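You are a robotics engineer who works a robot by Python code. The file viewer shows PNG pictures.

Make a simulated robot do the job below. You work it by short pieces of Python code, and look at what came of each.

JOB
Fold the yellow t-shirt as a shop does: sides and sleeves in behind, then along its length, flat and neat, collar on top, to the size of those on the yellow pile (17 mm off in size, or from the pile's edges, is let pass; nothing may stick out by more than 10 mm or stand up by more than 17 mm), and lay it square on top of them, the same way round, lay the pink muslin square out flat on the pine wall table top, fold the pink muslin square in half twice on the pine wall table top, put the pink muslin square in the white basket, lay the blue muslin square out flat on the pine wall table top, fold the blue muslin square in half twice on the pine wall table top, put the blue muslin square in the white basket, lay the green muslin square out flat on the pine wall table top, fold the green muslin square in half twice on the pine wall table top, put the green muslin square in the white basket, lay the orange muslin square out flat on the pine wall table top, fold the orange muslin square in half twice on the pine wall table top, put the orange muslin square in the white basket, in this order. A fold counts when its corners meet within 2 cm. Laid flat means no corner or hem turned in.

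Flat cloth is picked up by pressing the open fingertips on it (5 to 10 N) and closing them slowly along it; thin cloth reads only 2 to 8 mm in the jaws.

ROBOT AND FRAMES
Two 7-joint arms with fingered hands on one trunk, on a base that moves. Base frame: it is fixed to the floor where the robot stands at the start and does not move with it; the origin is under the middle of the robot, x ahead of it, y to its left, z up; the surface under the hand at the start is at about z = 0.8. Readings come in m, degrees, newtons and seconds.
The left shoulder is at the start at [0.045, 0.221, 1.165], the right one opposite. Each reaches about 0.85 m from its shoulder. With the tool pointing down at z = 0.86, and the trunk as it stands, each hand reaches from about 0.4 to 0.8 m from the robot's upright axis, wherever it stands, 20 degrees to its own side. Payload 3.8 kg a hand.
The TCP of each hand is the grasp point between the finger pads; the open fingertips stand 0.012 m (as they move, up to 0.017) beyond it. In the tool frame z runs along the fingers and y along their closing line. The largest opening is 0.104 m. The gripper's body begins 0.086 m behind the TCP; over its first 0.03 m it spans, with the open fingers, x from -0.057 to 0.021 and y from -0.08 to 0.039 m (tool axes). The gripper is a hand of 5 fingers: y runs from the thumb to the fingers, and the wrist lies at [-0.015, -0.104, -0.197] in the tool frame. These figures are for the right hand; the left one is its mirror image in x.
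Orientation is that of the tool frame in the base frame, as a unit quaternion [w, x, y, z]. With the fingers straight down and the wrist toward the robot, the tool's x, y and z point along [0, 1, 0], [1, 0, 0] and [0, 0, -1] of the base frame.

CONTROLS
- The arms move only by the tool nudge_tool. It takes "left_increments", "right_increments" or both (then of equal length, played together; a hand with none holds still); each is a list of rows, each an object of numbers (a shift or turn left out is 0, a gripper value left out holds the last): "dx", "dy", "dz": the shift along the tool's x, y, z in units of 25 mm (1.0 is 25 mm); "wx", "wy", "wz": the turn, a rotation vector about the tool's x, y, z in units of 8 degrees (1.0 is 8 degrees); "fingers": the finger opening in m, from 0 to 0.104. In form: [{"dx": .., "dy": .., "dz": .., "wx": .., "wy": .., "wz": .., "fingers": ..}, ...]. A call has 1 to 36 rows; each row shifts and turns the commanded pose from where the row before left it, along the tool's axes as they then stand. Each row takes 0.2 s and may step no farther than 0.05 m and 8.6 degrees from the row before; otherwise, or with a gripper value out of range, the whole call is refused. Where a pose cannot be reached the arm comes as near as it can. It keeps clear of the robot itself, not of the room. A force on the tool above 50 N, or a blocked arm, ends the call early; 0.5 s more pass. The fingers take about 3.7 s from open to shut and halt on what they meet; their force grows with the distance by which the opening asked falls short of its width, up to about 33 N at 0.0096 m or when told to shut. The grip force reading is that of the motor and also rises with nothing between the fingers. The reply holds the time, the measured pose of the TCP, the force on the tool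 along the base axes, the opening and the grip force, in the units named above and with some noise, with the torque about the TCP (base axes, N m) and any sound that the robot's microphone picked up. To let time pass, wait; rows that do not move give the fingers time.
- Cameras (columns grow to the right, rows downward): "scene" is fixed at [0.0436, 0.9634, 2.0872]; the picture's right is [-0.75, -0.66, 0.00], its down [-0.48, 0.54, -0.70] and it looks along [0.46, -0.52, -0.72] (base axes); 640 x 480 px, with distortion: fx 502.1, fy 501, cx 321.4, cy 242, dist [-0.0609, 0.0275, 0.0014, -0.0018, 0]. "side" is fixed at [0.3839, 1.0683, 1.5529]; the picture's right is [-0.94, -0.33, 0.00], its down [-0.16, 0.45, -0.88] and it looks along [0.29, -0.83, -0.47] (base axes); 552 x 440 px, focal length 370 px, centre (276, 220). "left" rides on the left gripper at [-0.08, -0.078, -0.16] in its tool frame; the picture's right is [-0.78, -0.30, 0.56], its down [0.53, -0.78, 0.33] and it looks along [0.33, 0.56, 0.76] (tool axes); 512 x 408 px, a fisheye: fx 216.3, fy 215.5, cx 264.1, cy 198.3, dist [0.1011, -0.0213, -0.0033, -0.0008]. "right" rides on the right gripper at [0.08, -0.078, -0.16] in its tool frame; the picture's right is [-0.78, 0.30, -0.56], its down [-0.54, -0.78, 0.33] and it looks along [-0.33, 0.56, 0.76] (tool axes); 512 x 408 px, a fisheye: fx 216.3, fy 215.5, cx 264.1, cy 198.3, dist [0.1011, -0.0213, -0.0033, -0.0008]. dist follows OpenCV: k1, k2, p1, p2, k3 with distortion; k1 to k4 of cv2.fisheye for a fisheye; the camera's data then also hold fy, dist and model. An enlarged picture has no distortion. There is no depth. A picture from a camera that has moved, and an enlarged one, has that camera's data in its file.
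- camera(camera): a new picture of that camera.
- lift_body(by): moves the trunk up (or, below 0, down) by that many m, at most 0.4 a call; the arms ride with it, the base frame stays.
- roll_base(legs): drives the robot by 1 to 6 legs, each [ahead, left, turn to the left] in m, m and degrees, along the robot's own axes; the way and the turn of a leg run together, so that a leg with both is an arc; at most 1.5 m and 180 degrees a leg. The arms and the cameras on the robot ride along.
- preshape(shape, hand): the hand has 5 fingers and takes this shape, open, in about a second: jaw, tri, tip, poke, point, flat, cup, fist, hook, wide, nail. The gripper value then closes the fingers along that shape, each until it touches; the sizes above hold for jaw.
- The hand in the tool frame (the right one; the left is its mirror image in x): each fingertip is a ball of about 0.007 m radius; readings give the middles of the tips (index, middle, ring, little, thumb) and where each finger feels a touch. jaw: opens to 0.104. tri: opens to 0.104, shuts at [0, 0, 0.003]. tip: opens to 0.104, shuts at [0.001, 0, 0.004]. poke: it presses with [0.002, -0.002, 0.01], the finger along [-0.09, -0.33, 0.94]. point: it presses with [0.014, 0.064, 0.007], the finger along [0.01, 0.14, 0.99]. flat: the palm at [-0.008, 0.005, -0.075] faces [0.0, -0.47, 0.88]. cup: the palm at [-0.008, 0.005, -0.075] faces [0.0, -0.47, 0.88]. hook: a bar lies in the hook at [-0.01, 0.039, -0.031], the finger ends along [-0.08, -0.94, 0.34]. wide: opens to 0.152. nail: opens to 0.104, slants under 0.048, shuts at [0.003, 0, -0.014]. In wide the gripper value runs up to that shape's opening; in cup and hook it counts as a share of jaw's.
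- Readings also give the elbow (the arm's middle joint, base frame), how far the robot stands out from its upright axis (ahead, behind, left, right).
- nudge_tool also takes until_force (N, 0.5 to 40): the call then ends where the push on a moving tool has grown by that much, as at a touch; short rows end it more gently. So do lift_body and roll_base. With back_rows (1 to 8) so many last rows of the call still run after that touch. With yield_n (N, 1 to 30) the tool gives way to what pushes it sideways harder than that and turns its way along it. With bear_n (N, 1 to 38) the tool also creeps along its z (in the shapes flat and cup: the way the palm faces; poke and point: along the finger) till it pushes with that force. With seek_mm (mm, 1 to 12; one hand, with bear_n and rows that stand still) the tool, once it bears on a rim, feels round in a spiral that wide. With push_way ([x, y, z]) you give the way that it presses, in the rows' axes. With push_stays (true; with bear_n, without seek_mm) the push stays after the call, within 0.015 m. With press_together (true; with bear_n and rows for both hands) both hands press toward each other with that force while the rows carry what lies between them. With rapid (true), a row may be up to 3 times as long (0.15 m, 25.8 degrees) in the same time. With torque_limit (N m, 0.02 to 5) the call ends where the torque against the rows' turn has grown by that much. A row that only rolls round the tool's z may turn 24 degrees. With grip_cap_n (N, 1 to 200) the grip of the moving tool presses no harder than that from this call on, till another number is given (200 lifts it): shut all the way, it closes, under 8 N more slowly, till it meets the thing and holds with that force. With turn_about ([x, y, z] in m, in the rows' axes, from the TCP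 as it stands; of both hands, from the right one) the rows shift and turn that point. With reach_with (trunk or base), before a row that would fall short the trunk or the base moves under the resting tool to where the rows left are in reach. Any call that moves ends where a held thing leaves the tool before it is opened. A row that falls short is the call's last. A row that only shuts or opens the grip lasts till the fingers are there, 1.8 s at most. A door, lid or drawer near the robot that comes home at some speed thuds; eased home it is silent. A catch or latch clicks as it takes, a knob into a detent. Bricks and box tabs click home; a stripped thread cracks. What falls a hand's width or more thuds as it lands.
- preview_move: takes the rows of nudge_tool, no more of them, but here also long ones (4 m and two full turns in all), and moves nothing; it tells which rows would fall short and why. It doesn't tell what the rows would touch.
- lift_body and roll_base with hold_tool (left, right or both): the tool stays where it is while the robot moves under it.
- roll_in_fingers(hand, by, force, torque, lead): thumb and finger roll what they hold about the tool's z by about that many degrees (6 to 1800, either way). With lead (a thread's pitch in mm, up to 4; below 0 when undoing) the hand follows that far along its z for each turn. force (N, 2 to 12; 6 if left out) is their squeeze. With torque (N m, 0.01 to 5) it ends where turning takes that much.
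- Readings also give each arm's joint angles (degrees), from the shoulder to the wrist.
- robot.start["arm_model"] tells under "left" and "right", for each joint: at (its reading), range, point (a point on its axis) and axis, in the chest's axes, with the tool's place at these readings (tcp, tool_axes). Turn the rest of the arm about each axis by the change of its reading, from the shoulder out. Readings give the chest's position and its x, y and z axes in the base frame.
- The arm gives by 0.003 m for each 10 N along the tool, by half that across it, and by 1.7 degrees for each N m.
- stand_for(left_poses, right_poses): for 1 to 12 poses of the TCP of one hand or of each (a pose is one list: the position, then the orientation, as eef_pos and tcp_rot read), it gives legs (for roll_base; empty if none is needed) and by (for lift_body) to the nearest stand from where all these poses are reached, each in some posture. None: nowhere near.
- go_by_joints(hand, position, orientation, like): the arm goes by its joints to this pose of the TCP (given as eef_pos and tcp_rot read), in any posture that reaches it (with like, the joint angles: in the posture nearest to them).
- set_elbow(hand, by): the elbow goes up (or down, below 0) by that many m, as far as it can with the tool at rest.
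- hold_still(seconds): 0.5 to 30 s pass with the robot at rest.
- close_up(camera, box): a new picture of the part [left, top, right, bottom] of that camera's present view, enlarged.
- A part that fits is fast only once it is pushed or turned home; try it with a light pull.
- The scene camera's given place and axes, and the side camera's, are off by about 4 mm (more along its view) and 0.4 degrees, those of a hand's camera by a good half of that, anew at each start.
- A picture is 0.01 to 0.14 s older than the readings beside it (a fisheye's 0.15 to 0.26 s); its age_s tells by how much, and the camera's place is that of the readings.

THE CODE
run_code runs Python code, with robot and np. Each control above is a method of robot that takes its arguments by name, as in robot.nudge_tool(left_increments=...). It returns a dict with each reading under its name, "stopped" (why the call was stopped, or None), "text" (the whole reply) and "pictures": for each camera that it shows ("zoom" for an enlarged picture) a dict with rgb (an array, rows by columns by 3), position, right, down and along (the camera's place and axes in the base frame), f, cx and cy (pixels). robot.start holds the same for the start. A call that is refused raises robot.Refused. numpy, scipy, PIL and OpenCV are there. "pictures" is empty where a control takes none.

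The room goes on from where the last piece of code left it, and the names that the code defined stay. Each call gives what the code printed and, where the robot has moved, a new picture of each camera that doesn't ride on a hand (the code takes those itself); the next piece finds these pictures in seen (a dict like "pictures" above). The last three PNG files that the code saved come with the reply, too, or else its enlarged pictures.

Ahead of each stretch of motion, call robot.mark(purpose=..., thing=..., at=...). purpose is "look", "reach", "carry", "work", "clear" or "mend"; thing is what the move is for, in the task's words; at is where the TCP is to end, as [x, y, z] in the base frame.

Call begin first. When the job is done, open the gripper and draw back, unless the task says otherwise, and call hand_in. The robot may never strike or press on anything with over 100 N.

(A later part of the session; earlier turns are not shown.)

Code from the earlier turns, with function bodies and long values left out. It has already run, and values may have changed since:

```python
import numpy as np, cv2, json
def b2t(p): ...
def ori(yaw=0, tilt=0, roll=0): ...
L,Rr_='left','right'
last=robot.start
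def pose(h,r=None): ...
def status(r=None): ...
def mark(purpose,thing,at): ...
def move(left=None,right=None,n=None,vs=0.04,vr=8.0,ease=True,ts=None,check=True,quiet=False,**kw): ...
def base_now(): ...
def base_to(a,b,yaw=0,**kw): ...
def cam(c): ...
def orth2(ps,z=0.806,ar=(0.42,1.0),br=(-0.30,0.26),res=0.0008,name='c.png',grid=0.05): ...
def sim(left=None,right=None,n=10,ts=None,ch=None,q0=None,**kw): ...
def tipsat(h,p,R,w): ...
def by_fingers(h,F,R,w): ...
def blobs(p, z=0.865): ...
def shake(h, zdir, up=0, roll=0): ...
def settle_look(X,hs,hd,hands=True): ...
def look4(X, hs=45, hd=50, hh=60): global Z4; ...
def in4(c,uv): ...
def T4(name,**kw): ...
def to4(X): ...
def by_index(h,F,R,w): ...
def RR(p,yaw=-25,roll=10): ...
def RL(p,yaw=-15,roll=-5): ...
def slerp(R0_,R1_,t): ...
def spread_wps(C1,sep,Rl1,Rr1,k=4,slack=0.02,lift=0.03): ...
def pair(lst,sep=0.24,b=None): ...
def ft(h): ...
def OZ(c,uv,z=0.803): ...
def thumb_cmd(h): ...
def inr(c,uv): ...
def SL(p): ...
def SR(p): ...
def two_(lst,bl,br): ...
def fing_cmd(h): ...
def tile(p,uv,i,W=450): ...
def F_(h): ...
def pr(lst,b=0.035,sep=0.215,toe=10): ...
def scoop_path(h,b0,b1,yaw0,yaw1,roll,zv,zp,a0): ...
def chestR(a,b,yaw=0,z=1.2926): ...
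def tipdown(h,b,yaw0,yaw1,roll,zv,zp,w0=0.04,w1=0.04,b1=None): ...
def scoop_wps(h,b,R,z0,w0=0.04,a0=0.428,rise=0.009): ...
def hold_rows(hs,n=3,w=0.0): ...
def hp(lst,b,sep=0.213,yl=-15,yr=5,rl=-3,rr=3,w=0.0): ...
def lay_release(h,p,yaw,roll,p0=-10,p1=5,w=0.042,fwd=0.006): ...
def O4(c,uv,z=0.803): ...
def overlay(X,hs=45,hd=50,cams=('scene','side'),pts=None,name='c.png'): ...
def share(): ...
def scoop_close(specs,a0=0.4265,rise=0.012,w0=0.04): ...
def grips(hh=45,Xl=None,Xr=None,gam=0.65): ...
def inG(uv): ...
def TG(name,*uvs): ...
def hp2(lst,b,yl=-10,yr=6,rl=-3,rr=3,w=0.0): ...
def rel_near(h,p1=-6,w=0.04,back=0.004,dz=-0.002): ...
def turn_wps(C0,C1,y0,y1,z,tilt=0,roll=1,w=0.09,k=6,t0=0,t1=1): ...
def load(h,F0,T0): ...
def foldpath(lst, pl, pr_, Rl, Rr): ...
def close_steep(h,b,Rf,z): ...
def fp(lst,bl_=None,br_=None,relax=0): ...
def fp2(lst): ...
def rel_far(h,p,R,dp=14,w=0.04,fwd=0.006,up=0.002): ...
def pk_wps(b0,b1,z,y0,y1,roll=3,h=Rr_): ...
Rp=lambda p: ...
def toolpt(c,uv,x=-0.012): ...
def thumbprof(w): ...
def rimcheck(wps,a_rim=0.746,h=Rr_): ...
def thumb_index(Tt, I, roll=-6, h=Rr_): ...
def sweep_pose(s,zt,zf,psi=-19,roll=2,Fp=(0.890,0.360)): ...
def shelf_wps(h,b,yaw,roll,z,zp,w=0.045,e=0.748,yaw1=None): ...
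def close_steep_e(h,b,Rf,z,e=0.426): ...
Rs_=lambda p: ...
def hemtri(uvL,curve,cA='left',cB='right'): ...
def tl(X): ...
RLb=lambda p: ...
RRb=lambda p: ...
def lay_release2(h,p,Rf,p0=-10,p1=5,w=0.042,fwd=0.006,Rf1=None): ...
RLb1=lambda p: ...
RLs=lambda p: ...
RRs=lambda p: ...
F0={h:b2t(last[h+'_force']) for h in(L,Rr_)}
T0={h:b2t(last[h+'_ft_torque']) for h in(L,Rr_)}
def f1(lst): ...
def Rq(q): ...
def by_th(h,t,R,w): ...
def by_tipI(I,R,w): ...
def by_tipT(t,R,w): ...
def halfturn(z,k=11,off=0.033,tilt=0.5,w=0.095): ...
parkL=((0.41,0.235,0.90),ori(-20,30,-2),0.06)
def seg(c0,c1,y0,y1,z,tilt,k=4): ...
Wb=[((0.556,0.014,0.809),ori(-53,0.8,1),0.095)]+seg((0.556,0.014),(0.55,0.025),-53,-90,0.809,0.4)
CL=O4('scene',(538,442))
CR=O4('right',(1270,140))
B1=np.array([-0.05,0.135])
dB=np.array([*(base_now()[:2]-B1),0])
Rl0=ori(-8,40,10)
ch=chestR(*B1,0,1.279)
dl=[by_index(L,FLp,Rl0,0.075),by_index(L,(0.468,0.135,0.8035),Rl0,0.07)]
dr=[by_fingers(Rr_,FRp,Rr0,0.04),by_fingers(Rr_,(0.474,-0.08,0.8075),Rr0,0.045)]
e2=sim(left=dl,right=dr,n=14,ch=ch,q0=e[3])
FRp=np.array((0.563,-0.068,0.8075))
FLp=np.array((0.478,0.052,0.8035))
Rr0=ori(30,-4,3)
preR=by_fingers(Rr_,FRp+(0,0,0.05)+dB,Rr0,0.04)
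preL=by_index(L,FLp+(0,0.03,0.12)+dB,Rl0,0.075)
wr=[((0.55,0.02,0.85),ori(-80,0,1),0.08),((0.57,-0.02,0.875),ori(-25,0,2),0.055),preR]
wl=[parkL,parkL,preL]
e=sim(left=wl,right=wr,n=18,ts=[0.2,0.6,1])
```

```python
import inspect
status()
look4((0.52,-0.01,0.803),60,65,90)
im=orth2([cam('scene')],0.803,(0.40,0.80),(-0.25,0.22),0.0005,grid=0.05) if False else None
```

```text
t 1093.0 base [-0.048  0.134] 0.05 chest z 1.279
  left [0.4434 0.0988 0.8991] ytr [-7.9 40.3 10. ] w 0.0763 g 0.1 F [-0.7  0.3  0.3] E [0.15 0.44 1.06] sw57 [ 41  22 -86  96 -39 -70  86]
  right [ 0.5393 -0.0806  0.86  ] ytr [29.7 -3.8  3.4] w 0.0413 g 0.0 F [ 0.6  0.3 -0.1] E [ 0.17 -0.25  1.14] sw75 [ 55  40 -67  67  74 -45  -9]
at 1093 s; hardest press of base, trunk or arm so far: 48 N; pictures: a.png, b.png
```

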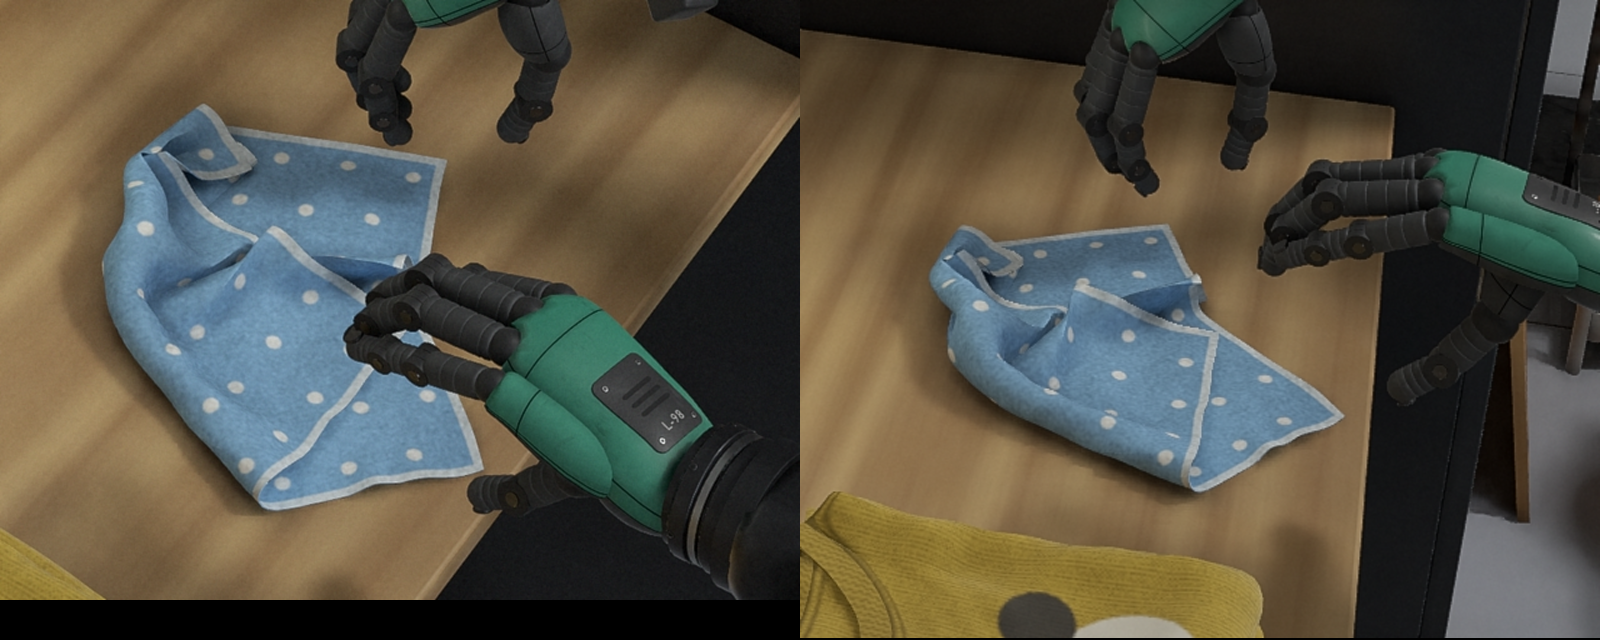

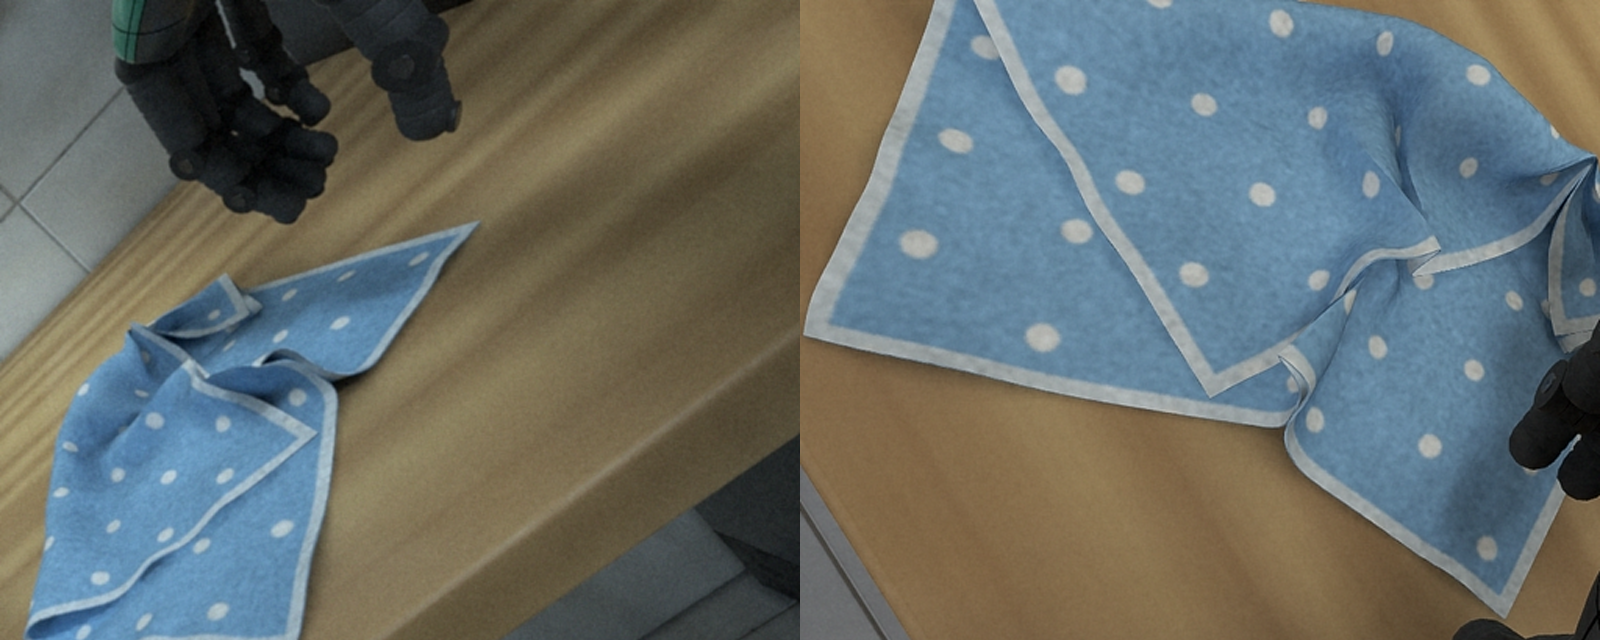

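```python
CL=O4('scene',(483,468),0.802); O4('side',(1344,417),0.802); O4('right',(803,336),0.802)
CR=O4('scene',(447,159),0.802); O4('side',(1169,225),0.802); O4('right',(1507,616),0.802); O4('left',(480,222),0.802)
print('left side hem end'); O4('scene',(268,511),0.803); O4('right',(933,2),0.802)
print('left near hem'); O4('right',(1277,427),0.802); O4('side',(1215,322),0.802)
print('right near hem'); O4('right',(1290,460),0.802); O4('scene',(432,250),0.802)
print('right side hem'); O4('scene',(232,127),0.802)
print('top tip'); O4('right',(1210,396),0.806); O4('side',(1217,335),0.806)
print('top hem'); O4('right',(1040,120),0.805)
orth2([cam('scene')],0.803,(0.40,0.72),(-0.17,0.20),0.0004,grid=0.05)
```

```text
scene (483, 468) [0.4391 0.0507 0.802 ]
side (1344, 417) [0.4391 0.0522 0.802 ]
right (803, 336) [0.4397 0.0497 0.802 ]
scene (447, 159) [ 0.5499 -0.1055  0.802 ]
side (1169, 225) [ 0.5492 -0.1036  0.802 ]
right (1507, 616) [ 0.5511 -0.1032  0.802 ]
left (480, 222) [ 0.5365 -0.0995  0.802 ]
left side hem end
scene (268, 511) [0.506  0.1336 0.803 ]
right (933, 2) [0.5034 0.1295 0.802 ]
left near hem
right (1277, 427) [ 0.5216 -0.0186  0.802 ]
side (1215, 322) [ 0.5127 -0.0139  0.802 ]
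right near hem
right (1290, 460) [ 0.5197 -0.0287  0.802 ]
scene (432, 250) [ 0.5254 -0.049   0.802 ]
right side hem
scene (232, 127) [ 0.6488 -0.0569  0.802 ]
top tip
right (1210, 396) [ 0.5091 -0.0032  0.806 ]
side (1217, 335) [0.5102 0.0034 0.806 ]
top hem
right (1040, 120) [0.5101 0.0871 0.805 ]
at 1093 s; hardest press of base, trunk or arm so far: 48 N; pictures: c.png
```

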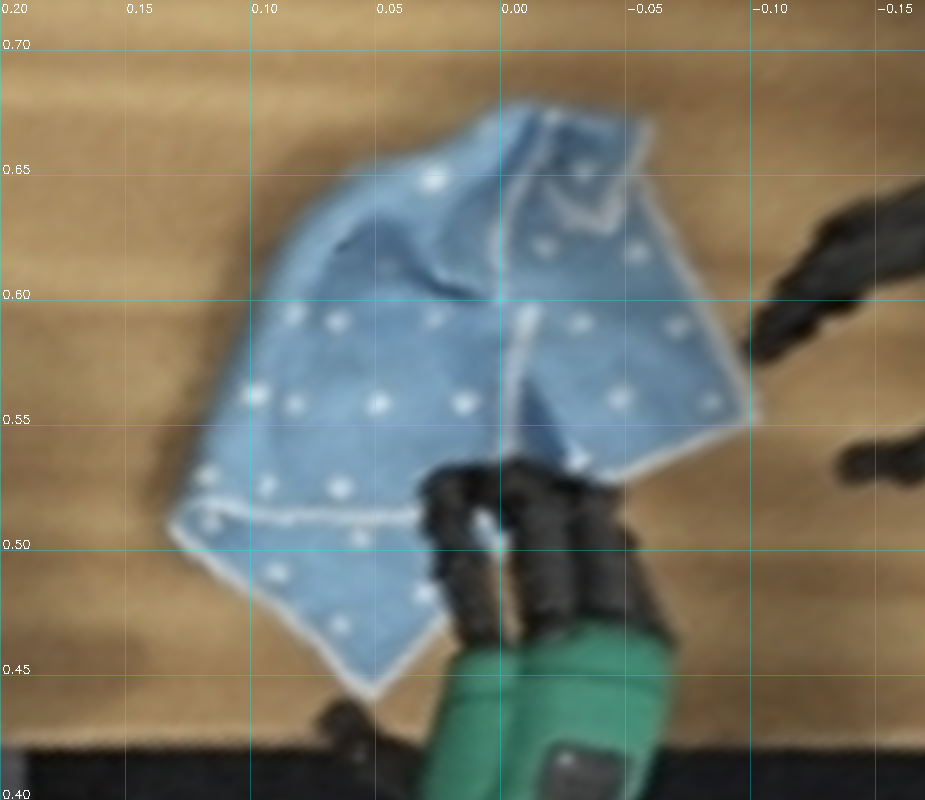

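```python
FLp=(0.476,0.052,0.8035); FRp=(0.563,-0.069,0.8075)
Rl0=ori(-8,40,10); Rr0=ori(30,-4,3)
wl=by_index(L,FLp,Rl0,0.075); wr=by_fingers(Rr_,FRp,Rr0,0.04)
print(tipsat(L,*wl)); print(tipsat(Rr_,*wr))
up=lambda w,dz:(w[0]+np.array([0,0,dz]),w[1],w[2])
Wl=[up(wl,0.03),up(wl,0.006)]; Wr=[up(wr,0.02),up(wr,0.006)]
print(sim(left=Wl,right=Wr,n=8)[:3])
for h in (L,Rr_): F0[h]=b2t(last[h+'_force']); T0[h]=b2t(last[h+'_ft_torque'])
mark('reach','blue muslin square',wl[0])
r=move(left=Wl,right=Wr,n=8)
look4((0.50,0.0,0.803),60,65,90)
```

```text
[[0.476 0.052 0.804]
 [0.478 0.069 0.806]
 [0.479 0.085 0.813]
 [0.47  0.099 0.826]
 [0.409 0.077 0.749]]
[[ 0.56  -0.064  0.808]
 [ 0.568 -0.079  0.807]
 [ 0.578 -0.093  0.81 ]
 [ 0.586 -0.106  0.824]
 [ 0.516 -0.097  0.813]]
err {'left': 0, 'right': 0.0001} arm-arm (0.112, 'palm', 'cam', 2) {}
   left [ 36.   7. -92.  67. -50. -64. 102.] sw56 E [0.14 0.36 1.03]
   right [ 53.  36. -67.  59.  75. -41. -14.] sw75 E [ 0.18 -0.24  1.13]
({'left': 0, 'right': 0.0001}, (0.112, 'palm', 'cam', 2), {('left', 'fridge'): (0.278, 'cam', 5), ('left', 'shelf'): (0.329, 'knuck', 0), ('left', 'shelf2'): (0.539, 'palm', 0), ('left', 'table'): (0.02, 'knuck', 7), ('left', 'basket'): (0.301, 'knuck', 3), ('left', 'pile'): (0.13, 'knuck', 0), ('left', 'wall'): (0.545, 'knuck', 0), ('left', 'body'): (0.062, 'elbow', 7), ('right', 'fridge'): (0.064, 'fore', 0), ('right', 'shelf'): (0.206, 'palm', 0), ('right', 'shelf2'): (0.443, 'wrist', 0), ('right', 'table'): (0.041, 'knuck', 7), ('right', 'basket'): (0.326, 'palm', 7), ('right', 'pile'): (0.303, 'cam', 7), ('right', 'wall'): (0.395, 'knuck', 0), ('right', 'body'): (0.203, 'elbow', 7)})
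t 1095.1 base [-0.048  0.135] 0.05 chest z 1.278
  left [0.4407 0.0666 0.7862] ytr [-7.8 40.4  9.9] w 0.0766 g 0.0 F [-0.5  0.2  1. ] E [0.13 0.36 1.03] sw56 [ 36   7 -91  67 -50 -64 102]
  right [ 0.5397 -0.0825  0.82  ] ytr [29.7 -3.7  3.1] w 0.0409 g 0.0 F [0.4 0.3 0.2] E [ 0.17 -0.24  1.13] sw74 [ 53  36 -66  60  75 -42 -14]
at 1095 s; hardest press of base, trunk or arm so far: 48 N; pictures: scene, side, a.png, b.png
```

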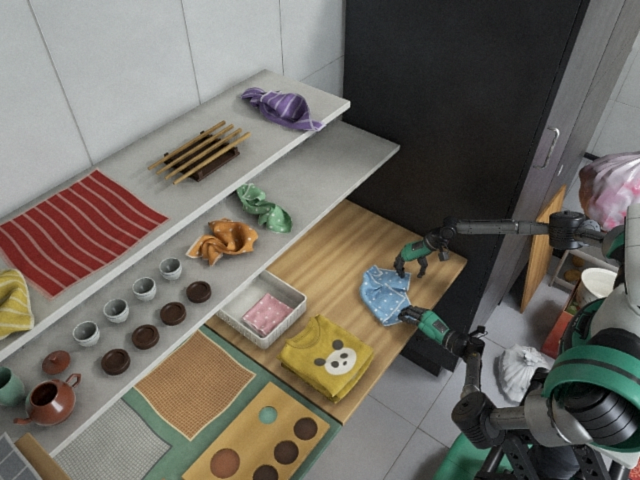

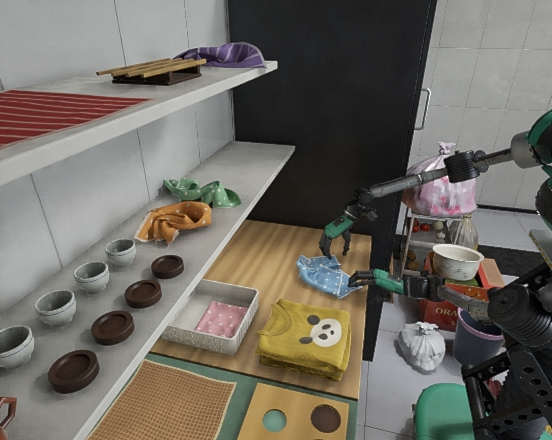

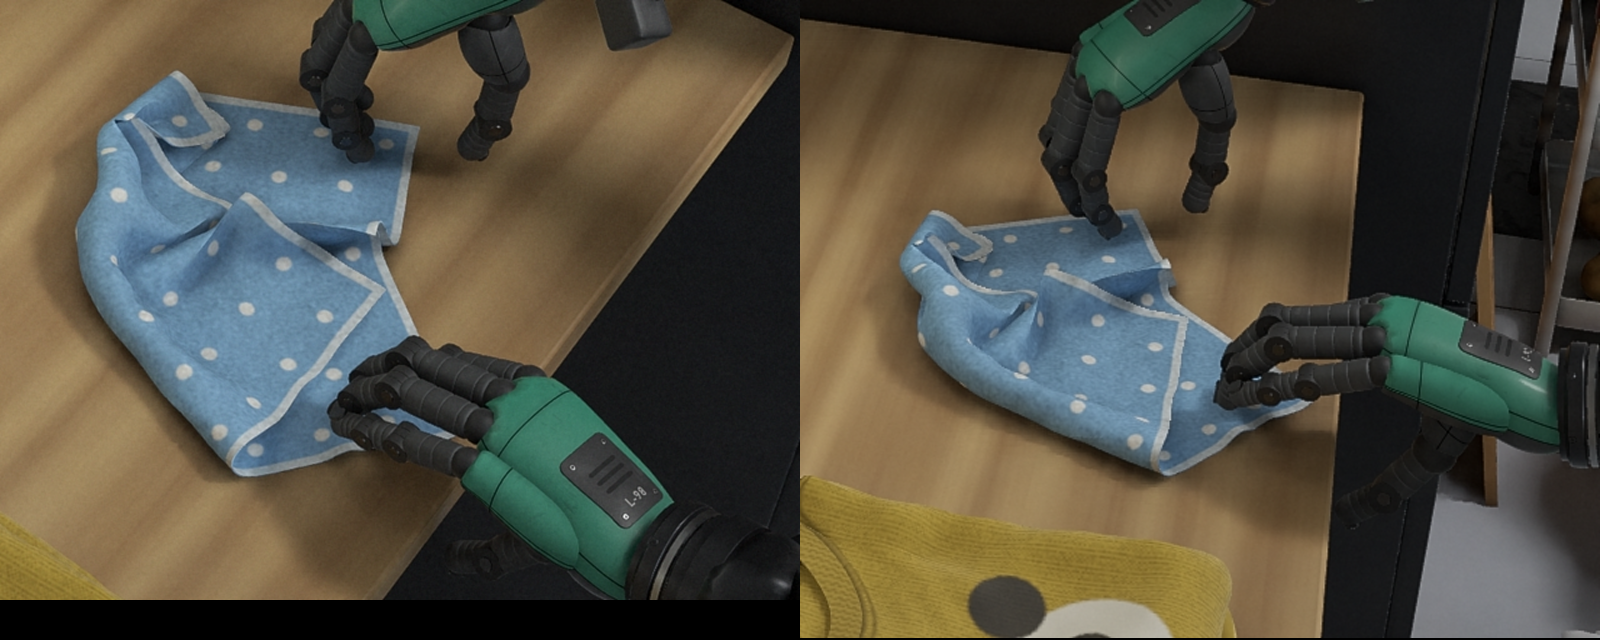

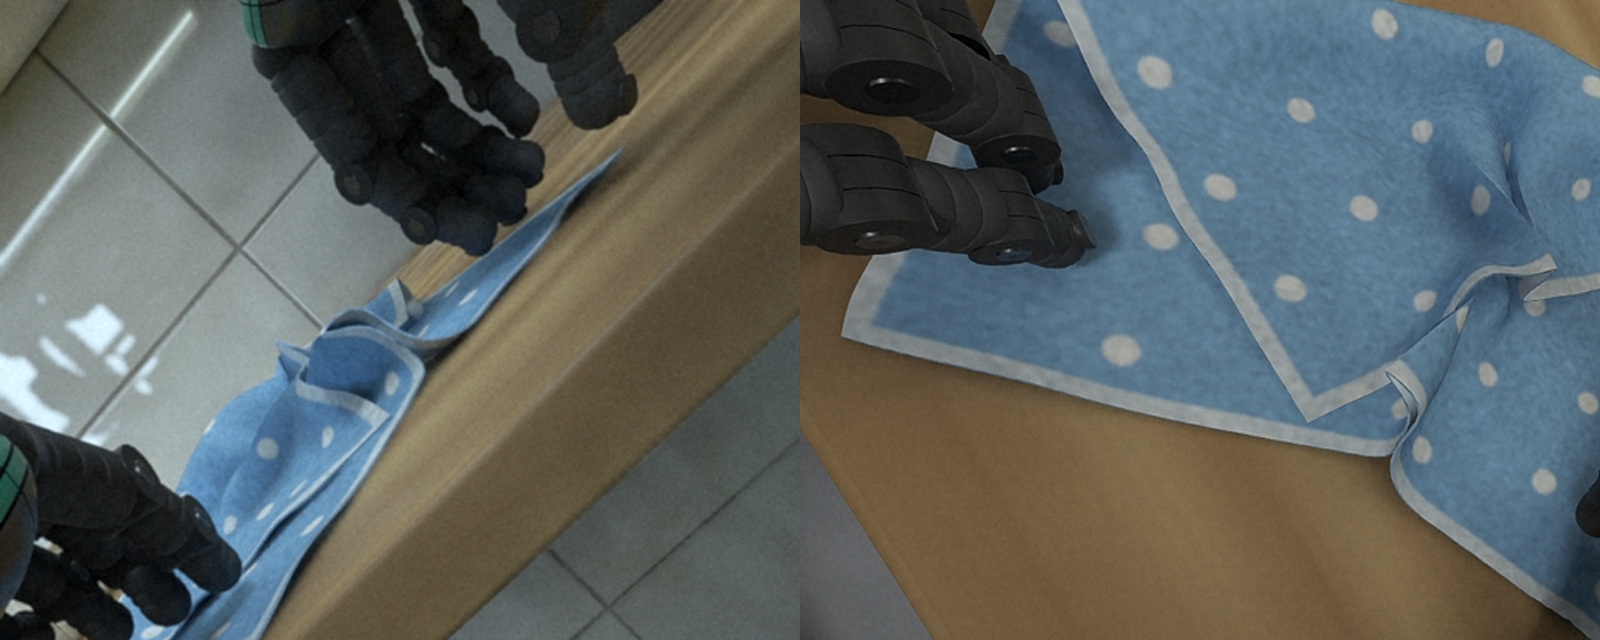

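```python
for h in (L,Rr_): F0[h]=b2t(last[h+'_force']); T0[h]=b2t(last[h+'_ft_torque'])
r=move(left=[wl],right=[wr],n=3)
for h in (L,Rr_): load(h,F0[h],T0[h])
print(last['text'][-900:])
```

```text
t 1096.2 base [-0.048  0.135] 0.05 chest z 1.278
  left [0.4403 0.0674 0.7795] ytr [-7.9 39.8 10. ] w 0.078 g 0.0 F [-1.   0.3  2.2] E [0.13 0.36 1.03] sw55 [ 35   7 -91  66 -50 -64 103]
  right [ 0.5399 -0.0825  0.8143] ytr [30.2 -4.2  3. ] w 0.0409 g 0.1 F [0.4 0.2 1.9] E [ 0.18 -0.23  1.13] sw74 [ 53  35 -66  58  76 -42 -16]
left Fz 1.2 load at tool x,y [-0.003  0.065]
right Fz 1.7 load at tool x,y [-0.009  0.044]
5446, -0.0413, 0.8143]
right_tcp_rot: [-0.04, 0.464, 0.885, -0.02]
right_force: [0.4, 0.2, 1.9]
right_ft_torque: [-0.02, -0.03, 0.01]
right_width: 0.0409
right_gripper_force: 0.1
right_shape: jaw
right_fingertips: [[0.0056, 0.0275, 0.0038], [-0.011, 0.027, 0.0036], [-0.0271, 0.0287, -0.0004], [-0.0433, 0.0303, -0.0129], [0.0008, -0.0275, 0.0031]]
right_joint angles: [52.8, 34.9, -66.5, 57.8, 75.5, -41.6, -15.8]
right_elbow: [0.193, -0.2179, 1.126]
left joints allow a turn about the tool's z of: [100.0, -40.0]
right joints allow a turn about the tool's z of: [110.0, -30.0]
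trunk travel left (down, up): [-0.349, 0.107]
robot x, y, heading: [-0.0582, 0.1305, 4.4]
stands out: [0.66, 0.34, 0.35, 0.44]
chest position: [-0.08, 0.1282, 1.2784]
chest axes: [[0.9967, 0.0749, -0.0317], [-0.0749, 0.9972, 0.0], [0.0316, 0.0024, 0.9995]]
hardest press of base, trunk or arm so far: 48 N
stops so far: 2
at 1096 s; hardest press of base, trunk or arm so far: 48 N; pictures: scene, side
```

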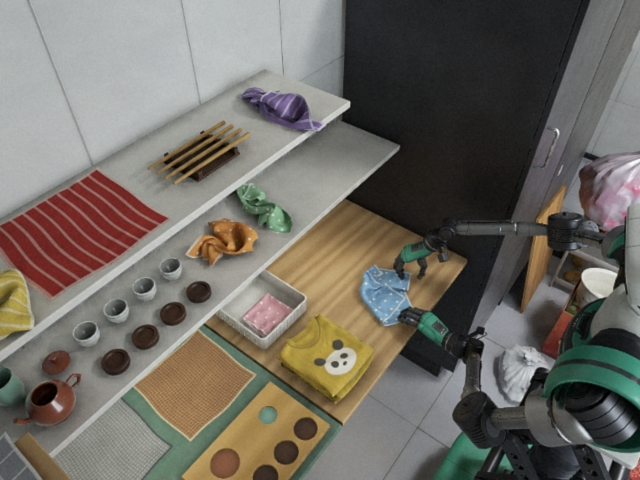

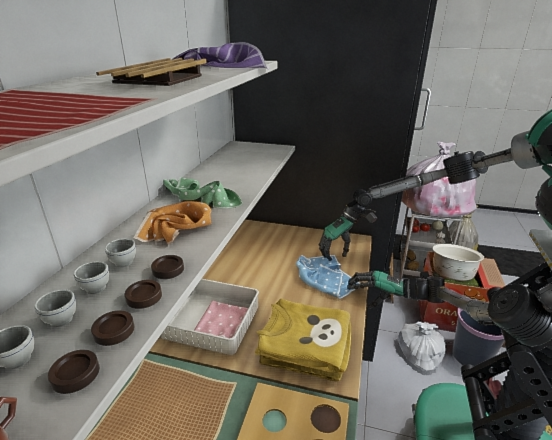

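```python
zl,zr=0.8023,0.8068
Wl=[by_index(L,(0.476,0.054,zl),Rl0,0.075),by_index(L,(0.475,0.085,zl),Rl0,0.075),by_index(L,(0.474,0.116,zl),Rl0,0.075)]
Wr=[by_fingers(Rr_,(0.561,-0.069,zr),Rr0,0.04),by_fingers(Rr_,(0.526,-0.075,zr),ori(23,-4,3),0.04),by_fingers(Rr_,(0.492,-0.077,zr),ori(17,-4,3),0.04)]
print(sim(left=Wl,right=Wr,n=10)[:2])
mark('work','blue muslin square',Wl[-1][0])
r=move(left=Wl,right=Wr,n=12,ts=[0.12,0.56,1])
for h in (L,Rr_): load(h,F0[h],T0[h])
look4((0.49,0.02,0.803),60,65,100)
```

```text
err {'left': 0.0001, 'right': 0} arm-arm (0.132, 'palm', 'cam', 0) {}
   left [ 36.  18. -92.  75. -51. -63. 105.] sw62 E [0.13 0.42 1.04]
   right [ 44.  49. -68.  86.  50. -40.  25.] sw79 E [ 0.12 -0.29  1.13]
({'left': 0.0001, 'right': 0}, (0.132, 'palm', 'cam', 0))
t 1099.1 base [-0.048  0.135] 0.05 chest z 1.279
  left [0.4397 0.1304 0.78  ] ytr [-8.4 40.1  9.9] w 0.0745 g 0.0 F [-0.9 -0.6  4. ] E [0.13 0.42 1.04] sw62 [ 36  18 -92  75 -51 -62 105]
  right [ 0.4679 -0.0855  0.8142] ytr [17.1 -3.6  3. ] w 0.0413 g 0.0 F [1.4 0.1 4.4] E [ 0.12 -0.29  1.13] sw79 [ 43  49 -67  86  50 -40  25]
left Fz 3.0 load at tool x,y [0.    0.041]
right Fz 4.2 load at tool x,y [-0.005  0.031]
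at 1100 s; hardest press of base, trunk or arm so far: 48 N; pictures: scene, side, a.png, b.png
```

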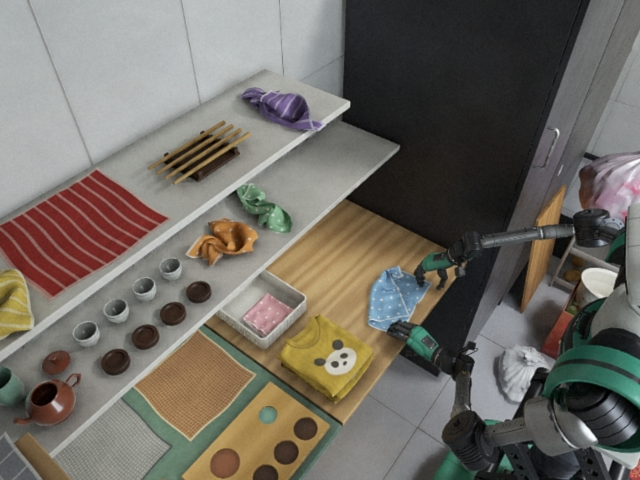

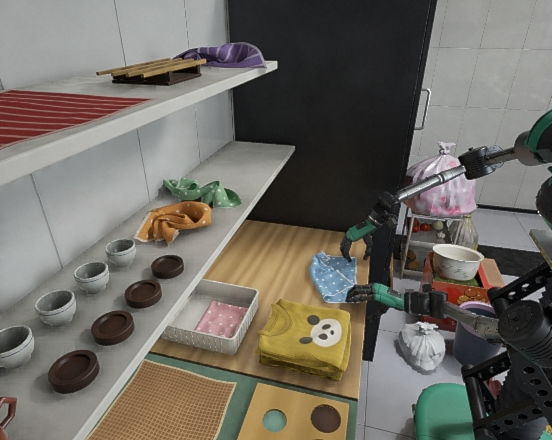

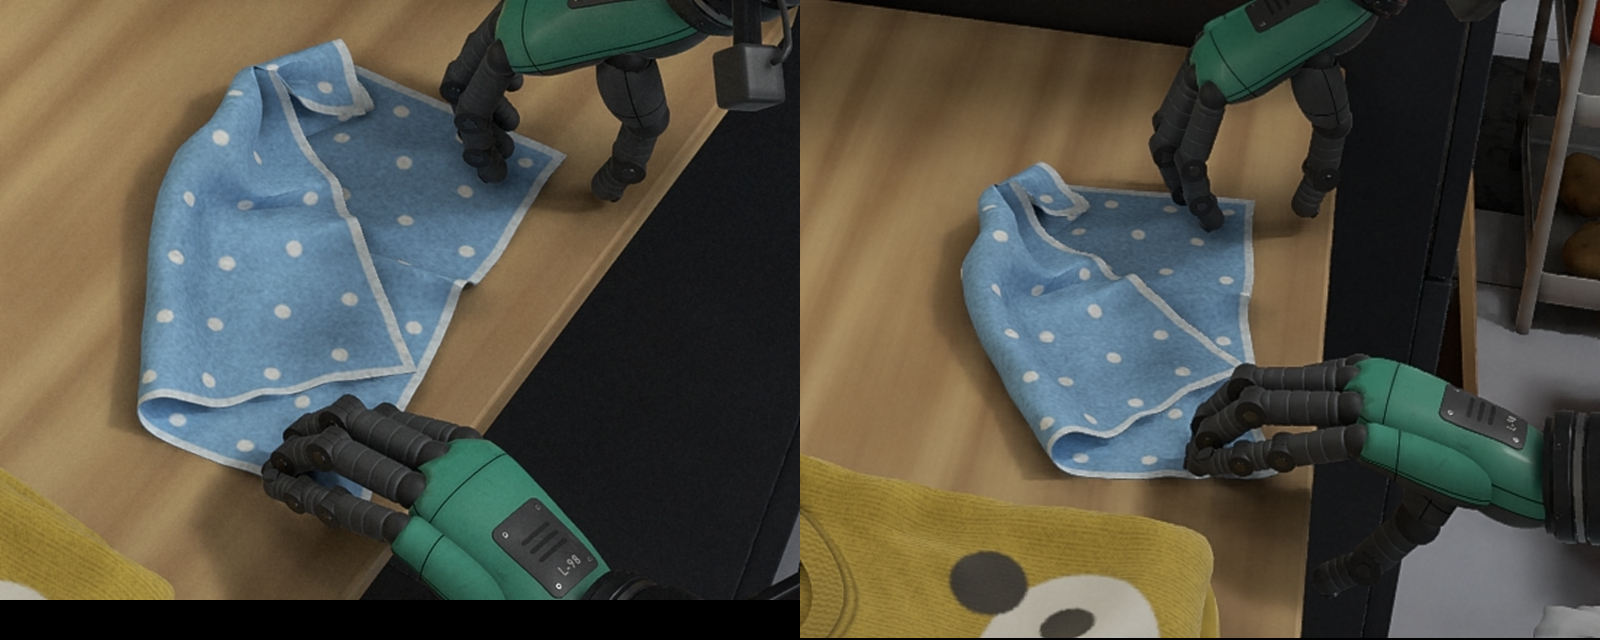

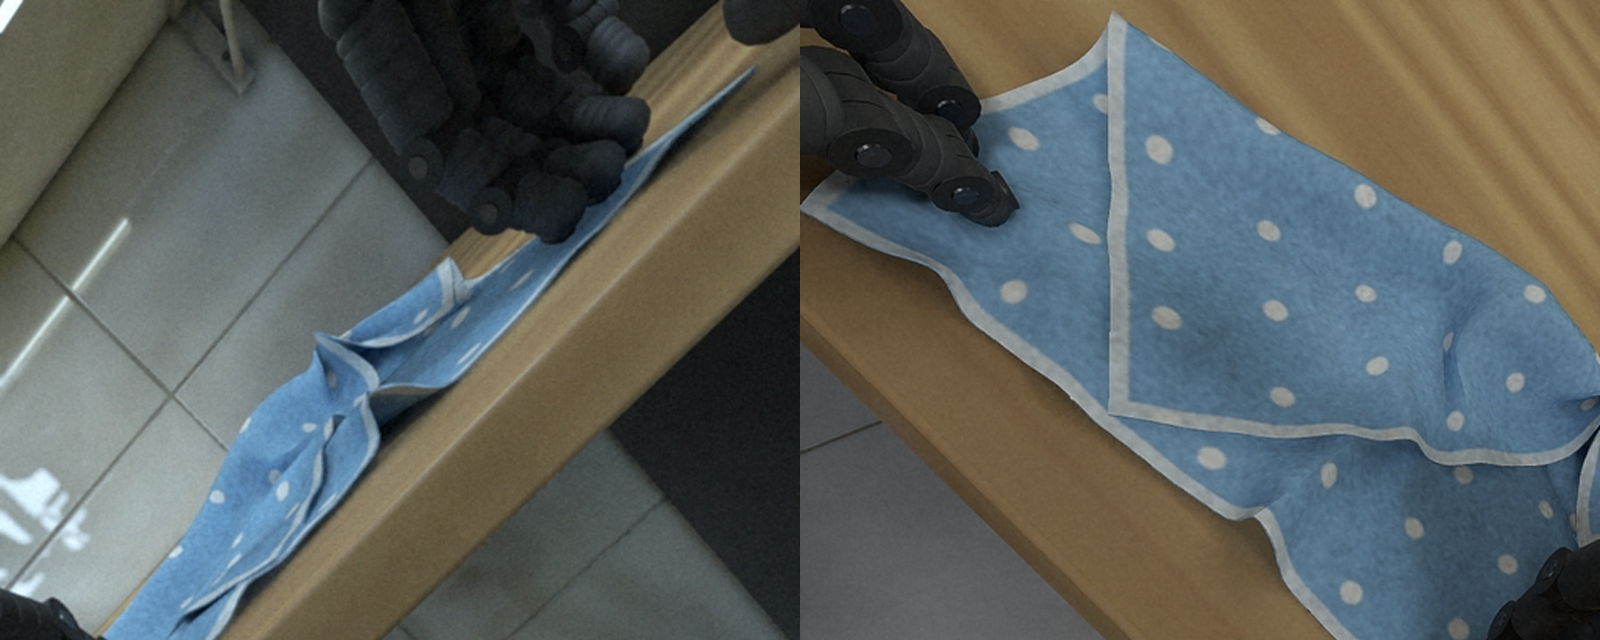

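```python
O4('right',(800,206),0.802); O4('scene',(373,500),0.802);O4('side',(1275,476),0.802)
print('left near hem');O4('right',(945,280),0.803); O4('right',(975,328),0.802); O4('right',(1235,520),0.802)
print('left side hem');O4('right',(1020,88),0.802); O4('scene',(250,473),0.802)
print('CR');O4('scene',(566,156),0.802); O4('side',(1254,201),0.802)
print('right hem');O4('scene',(475,283),0.802); O4('scene',(358,67),0.802)
print(tipsat(L,*pose(L),0.075)); print(tipsat(Rr_,*pose(Rr_),0.041))
```

```text
right (800, 206) [0.4394 0.1321 0.802 ]
scene (373, 500) [0.4422 0.1271 0.802 ]
side (1275, 476) [0.4438 0.1336 0.802 ]
left near hem
right (945, 280) [0.4527 0.1038 0.803 ]
right (975, 328) [0.4499 0.0902 0.802 ]
right (1235, 520) [0.466 0.013 0.802]
left side hem
right (1020, 88) [0.5131 0.1554 0.802 ]
scene (250, 473) [0.4949 0.149  0.802 ]
CR
scene (566, 156) [ 0.4709 -0.108   0.802 ]
side (1254, 201) [ 0.4715 -0.1075  0.802 ]
right hem
scene (475, 283) [ 0.4673 -0.0104  0.802 ]
scene (358, 67) [ 0.5844 -0.0952  0.802 ]
[[0.474 0.115 0.804]
 [0.477 0.131 0.807]
 [0.477 0.148 0.814]
 [0.469 0.162 0.827]
 [0.407 0.141 0.75 ]]
[[ 0.492 -0.072  0.809]
 [ 0.497 -0.088  0.808]
 [ 0.503 -0.104  0.811]
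 [ 0.508 -0.119  0.825]
 [ 0.441 -0.094  0.814]]
at 1100 s; hardest press of base, trunk or arm so far: 48 N; pictures: none, as the robot has not moved
```

```python
zl,zr=0.8026,0.8072
Wl=[by_index(L,(0.471,0.128,zl),Rl0,0.075),by_index(L,(0.464,0.131,zl),ori(-9,41,9),0.073),by_index(L,(0.457,0.132,zl),ori(-10,44,6),0.066),by_index(L,(0.449,0.132,zl+0.0003),ori(-10,50,1),0.05)]
Wr=[by_fingers(Rr_,(0.474,-0.078,zr),ori(14,-3,3),0.044),by_fingers(Rr_,(0.463,-0.078,zr),ori(14,8,3),0.045),by_fingers(Rr_,(0.455,-0.078,zr),ori(14,28,3),0.045),by_fingers(Rr_,(0.447,-0.078,zr),ori(14,50,3),0.045)]
for w in Wr: print(tipsat(Rr_,*w)[4])
print(sim(left=Wl,right=Wr,n=12)[:2])
mark('work','blue muslin square',Wl[-1][0])
r=move(left=Wl,right=Wr,n=14,ts=[0.25,0.46,0.72,1])
for h in (L,Rr_): load(h,F0[h],T0[h])
look4((0.46,0.02,0.803),60,65,100)
```

```text
[ 0.417 -0.092  0.812]
[ 0.405 -0.092  0.801]
[ 0.402 -0.09   0.781]
[ 0.408 -0.085  0.763]
err {'left': 0.0002, 'right': 0.0002} arm-arm (0.092, 'cam', 'cam', 11) {('right', 'body'): (0.03, 'elbow', 11)}
   left [ 33.  21. -95.  72. -67. -65. 126.] sw66 E [0.12 0.43 1.04]
   right [-11.   2.   8.  80. -48.  30.  50.] sw8 E [-0.07 -0.1   0.99]
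({'left': 0.0002, 'right': 0.0002}, (0.092, 'cam', 'cam', 11))
t 1103.0 base [-0.048  0.135] 0.05 chest z 1.278
  left [0.4271 0.1437 0.7818] ytr [-9.8 49.8  1.1] w 0.05 g 0.2 F [-0.5  0.2  1.9] E [0.12 0.43 1.03] sw65 [ 33  21 -94  73 -67 -65 126]
  right [ 0.4235 -0.0829  0.7886] ytr [14.1 49.6  2.8] w 0.0458 g 0.1 F [ 0.7 -0.9  3.1] E [-0.07 -0.11  0.99] sw10 [-12   3   7  81 -48  29  50]
left Fz 0.9 load at tool x,y [0.036 0.019]
right Fz 2.9 load at tool x,y [0.008 0.027]
at 1103 s; hardest press of base, trunk or arm so far: 48 N; pictures: scene, side, a.png, b.png
```

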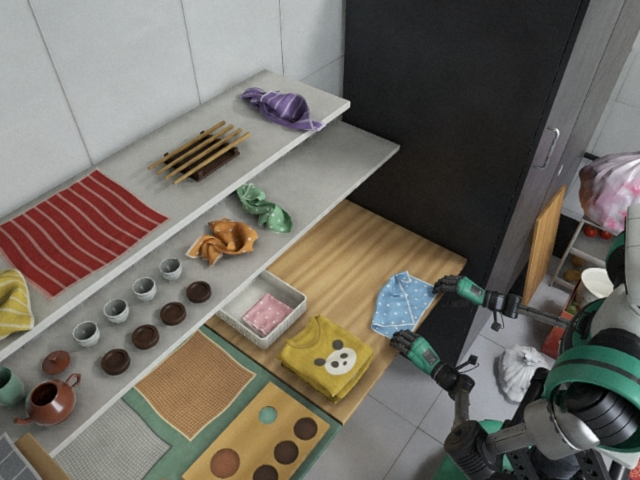

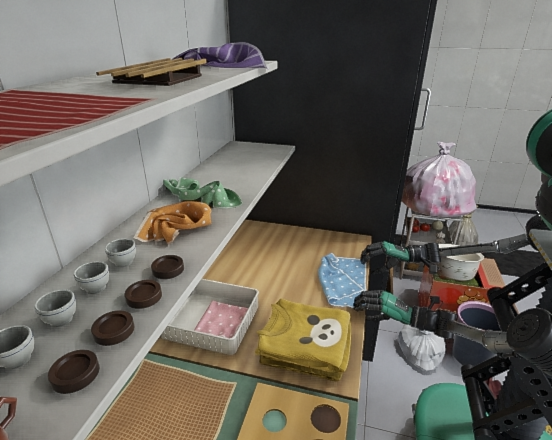

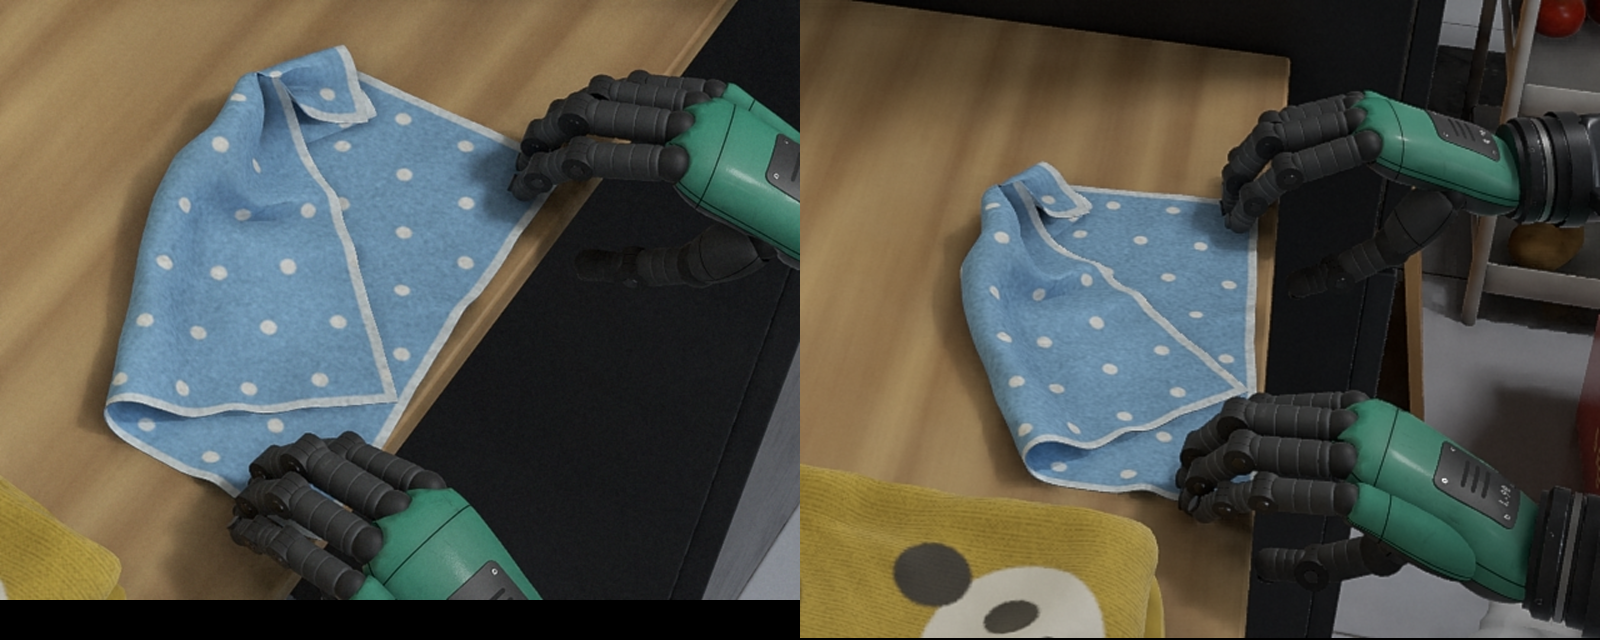

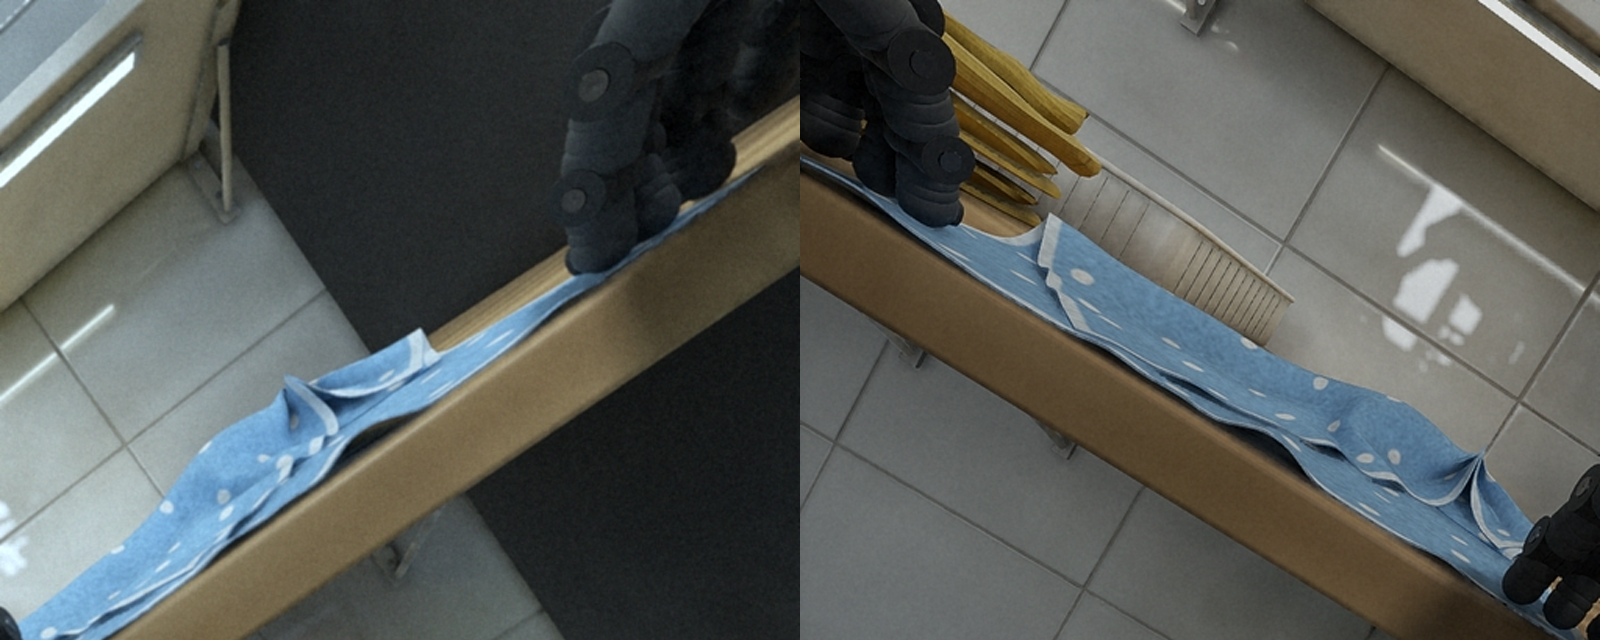

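```python
for uv in [(548,200),(520,238),(478,298),(440,352),(400,420)]: O4('scene',uv,0.802)
for uv in [(1258,232),(1256,300),(1256,385)]: O4('side',uv,0.802)
print('side hems'); O4('scene',(515,146),0.802); O4('side',(1220,199),0.802); O4('scene',(235,498),0.802); O4('side',(1175,499),0.802)
print('table edge'); O4('side',(1271,300),0.8); O4('scene',(560,225),0.8)
print(tipsat(L,*pose(L),0.05)); print(tipsat(Rr_,*pose(Rr_),0.0458))
grips(50,Xl=(0.435,0.14,0.8),Xr=(0.435,-0.08,0.8))
```

```text
scene (548, 200) [ 0.4351 -0.0789  0.802 ]
scene (520, 238) [ 0.4347 -0.0495  0.802 ]
scene (478, 298) [ 0.4332 -0.0051  0.802 ]
scene (440, 352) [0.432  0.0338 0.802 ]
scene (400, 420) [0.4276 0.079  0.802 ]
side (1258, 232) [ 0.4361 -0.0747  0.802 ]
side (1256, 300) [ 0.4338 -0.0094  0.802 ]
side (1256, 385) [0.43   0.0644 0.802 ]
side hems
scene (515, 146) [ 0.4646 -0.0994  0.802 ]
side (1220, 199) [ 0.4591 -0.1028  0.802 ]
scene (235, 498) [0.4659 0.1622 0.802 ]
side (1175, 499) [0.4632 0.1623 0.802 ]
table edge
side (1271, 300) [ 0.4259 -0.0143  0.8   ]
scene (560, 225) [ 0.4235 -0.0702  0.8   ]
[[0.449 0.133 0.804]
 [0.452 0.15  0.804]
 [0.453 0.167 0.808]
 [0.443 0.184 0.817]
 [0.408 0.148 0.755]]
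[[ 0.444 -0.073  0.809]
 [ 0.448 -0.089  0.808]
 [ 0.45  -0.106  0.811]
 [ 0.442 -0.124  0.819]
 [ 0.405 -0.086  0.764]]
at 1103 s; hardest press of base, trunk or arm so far: 48 N; pictures: c.png
```

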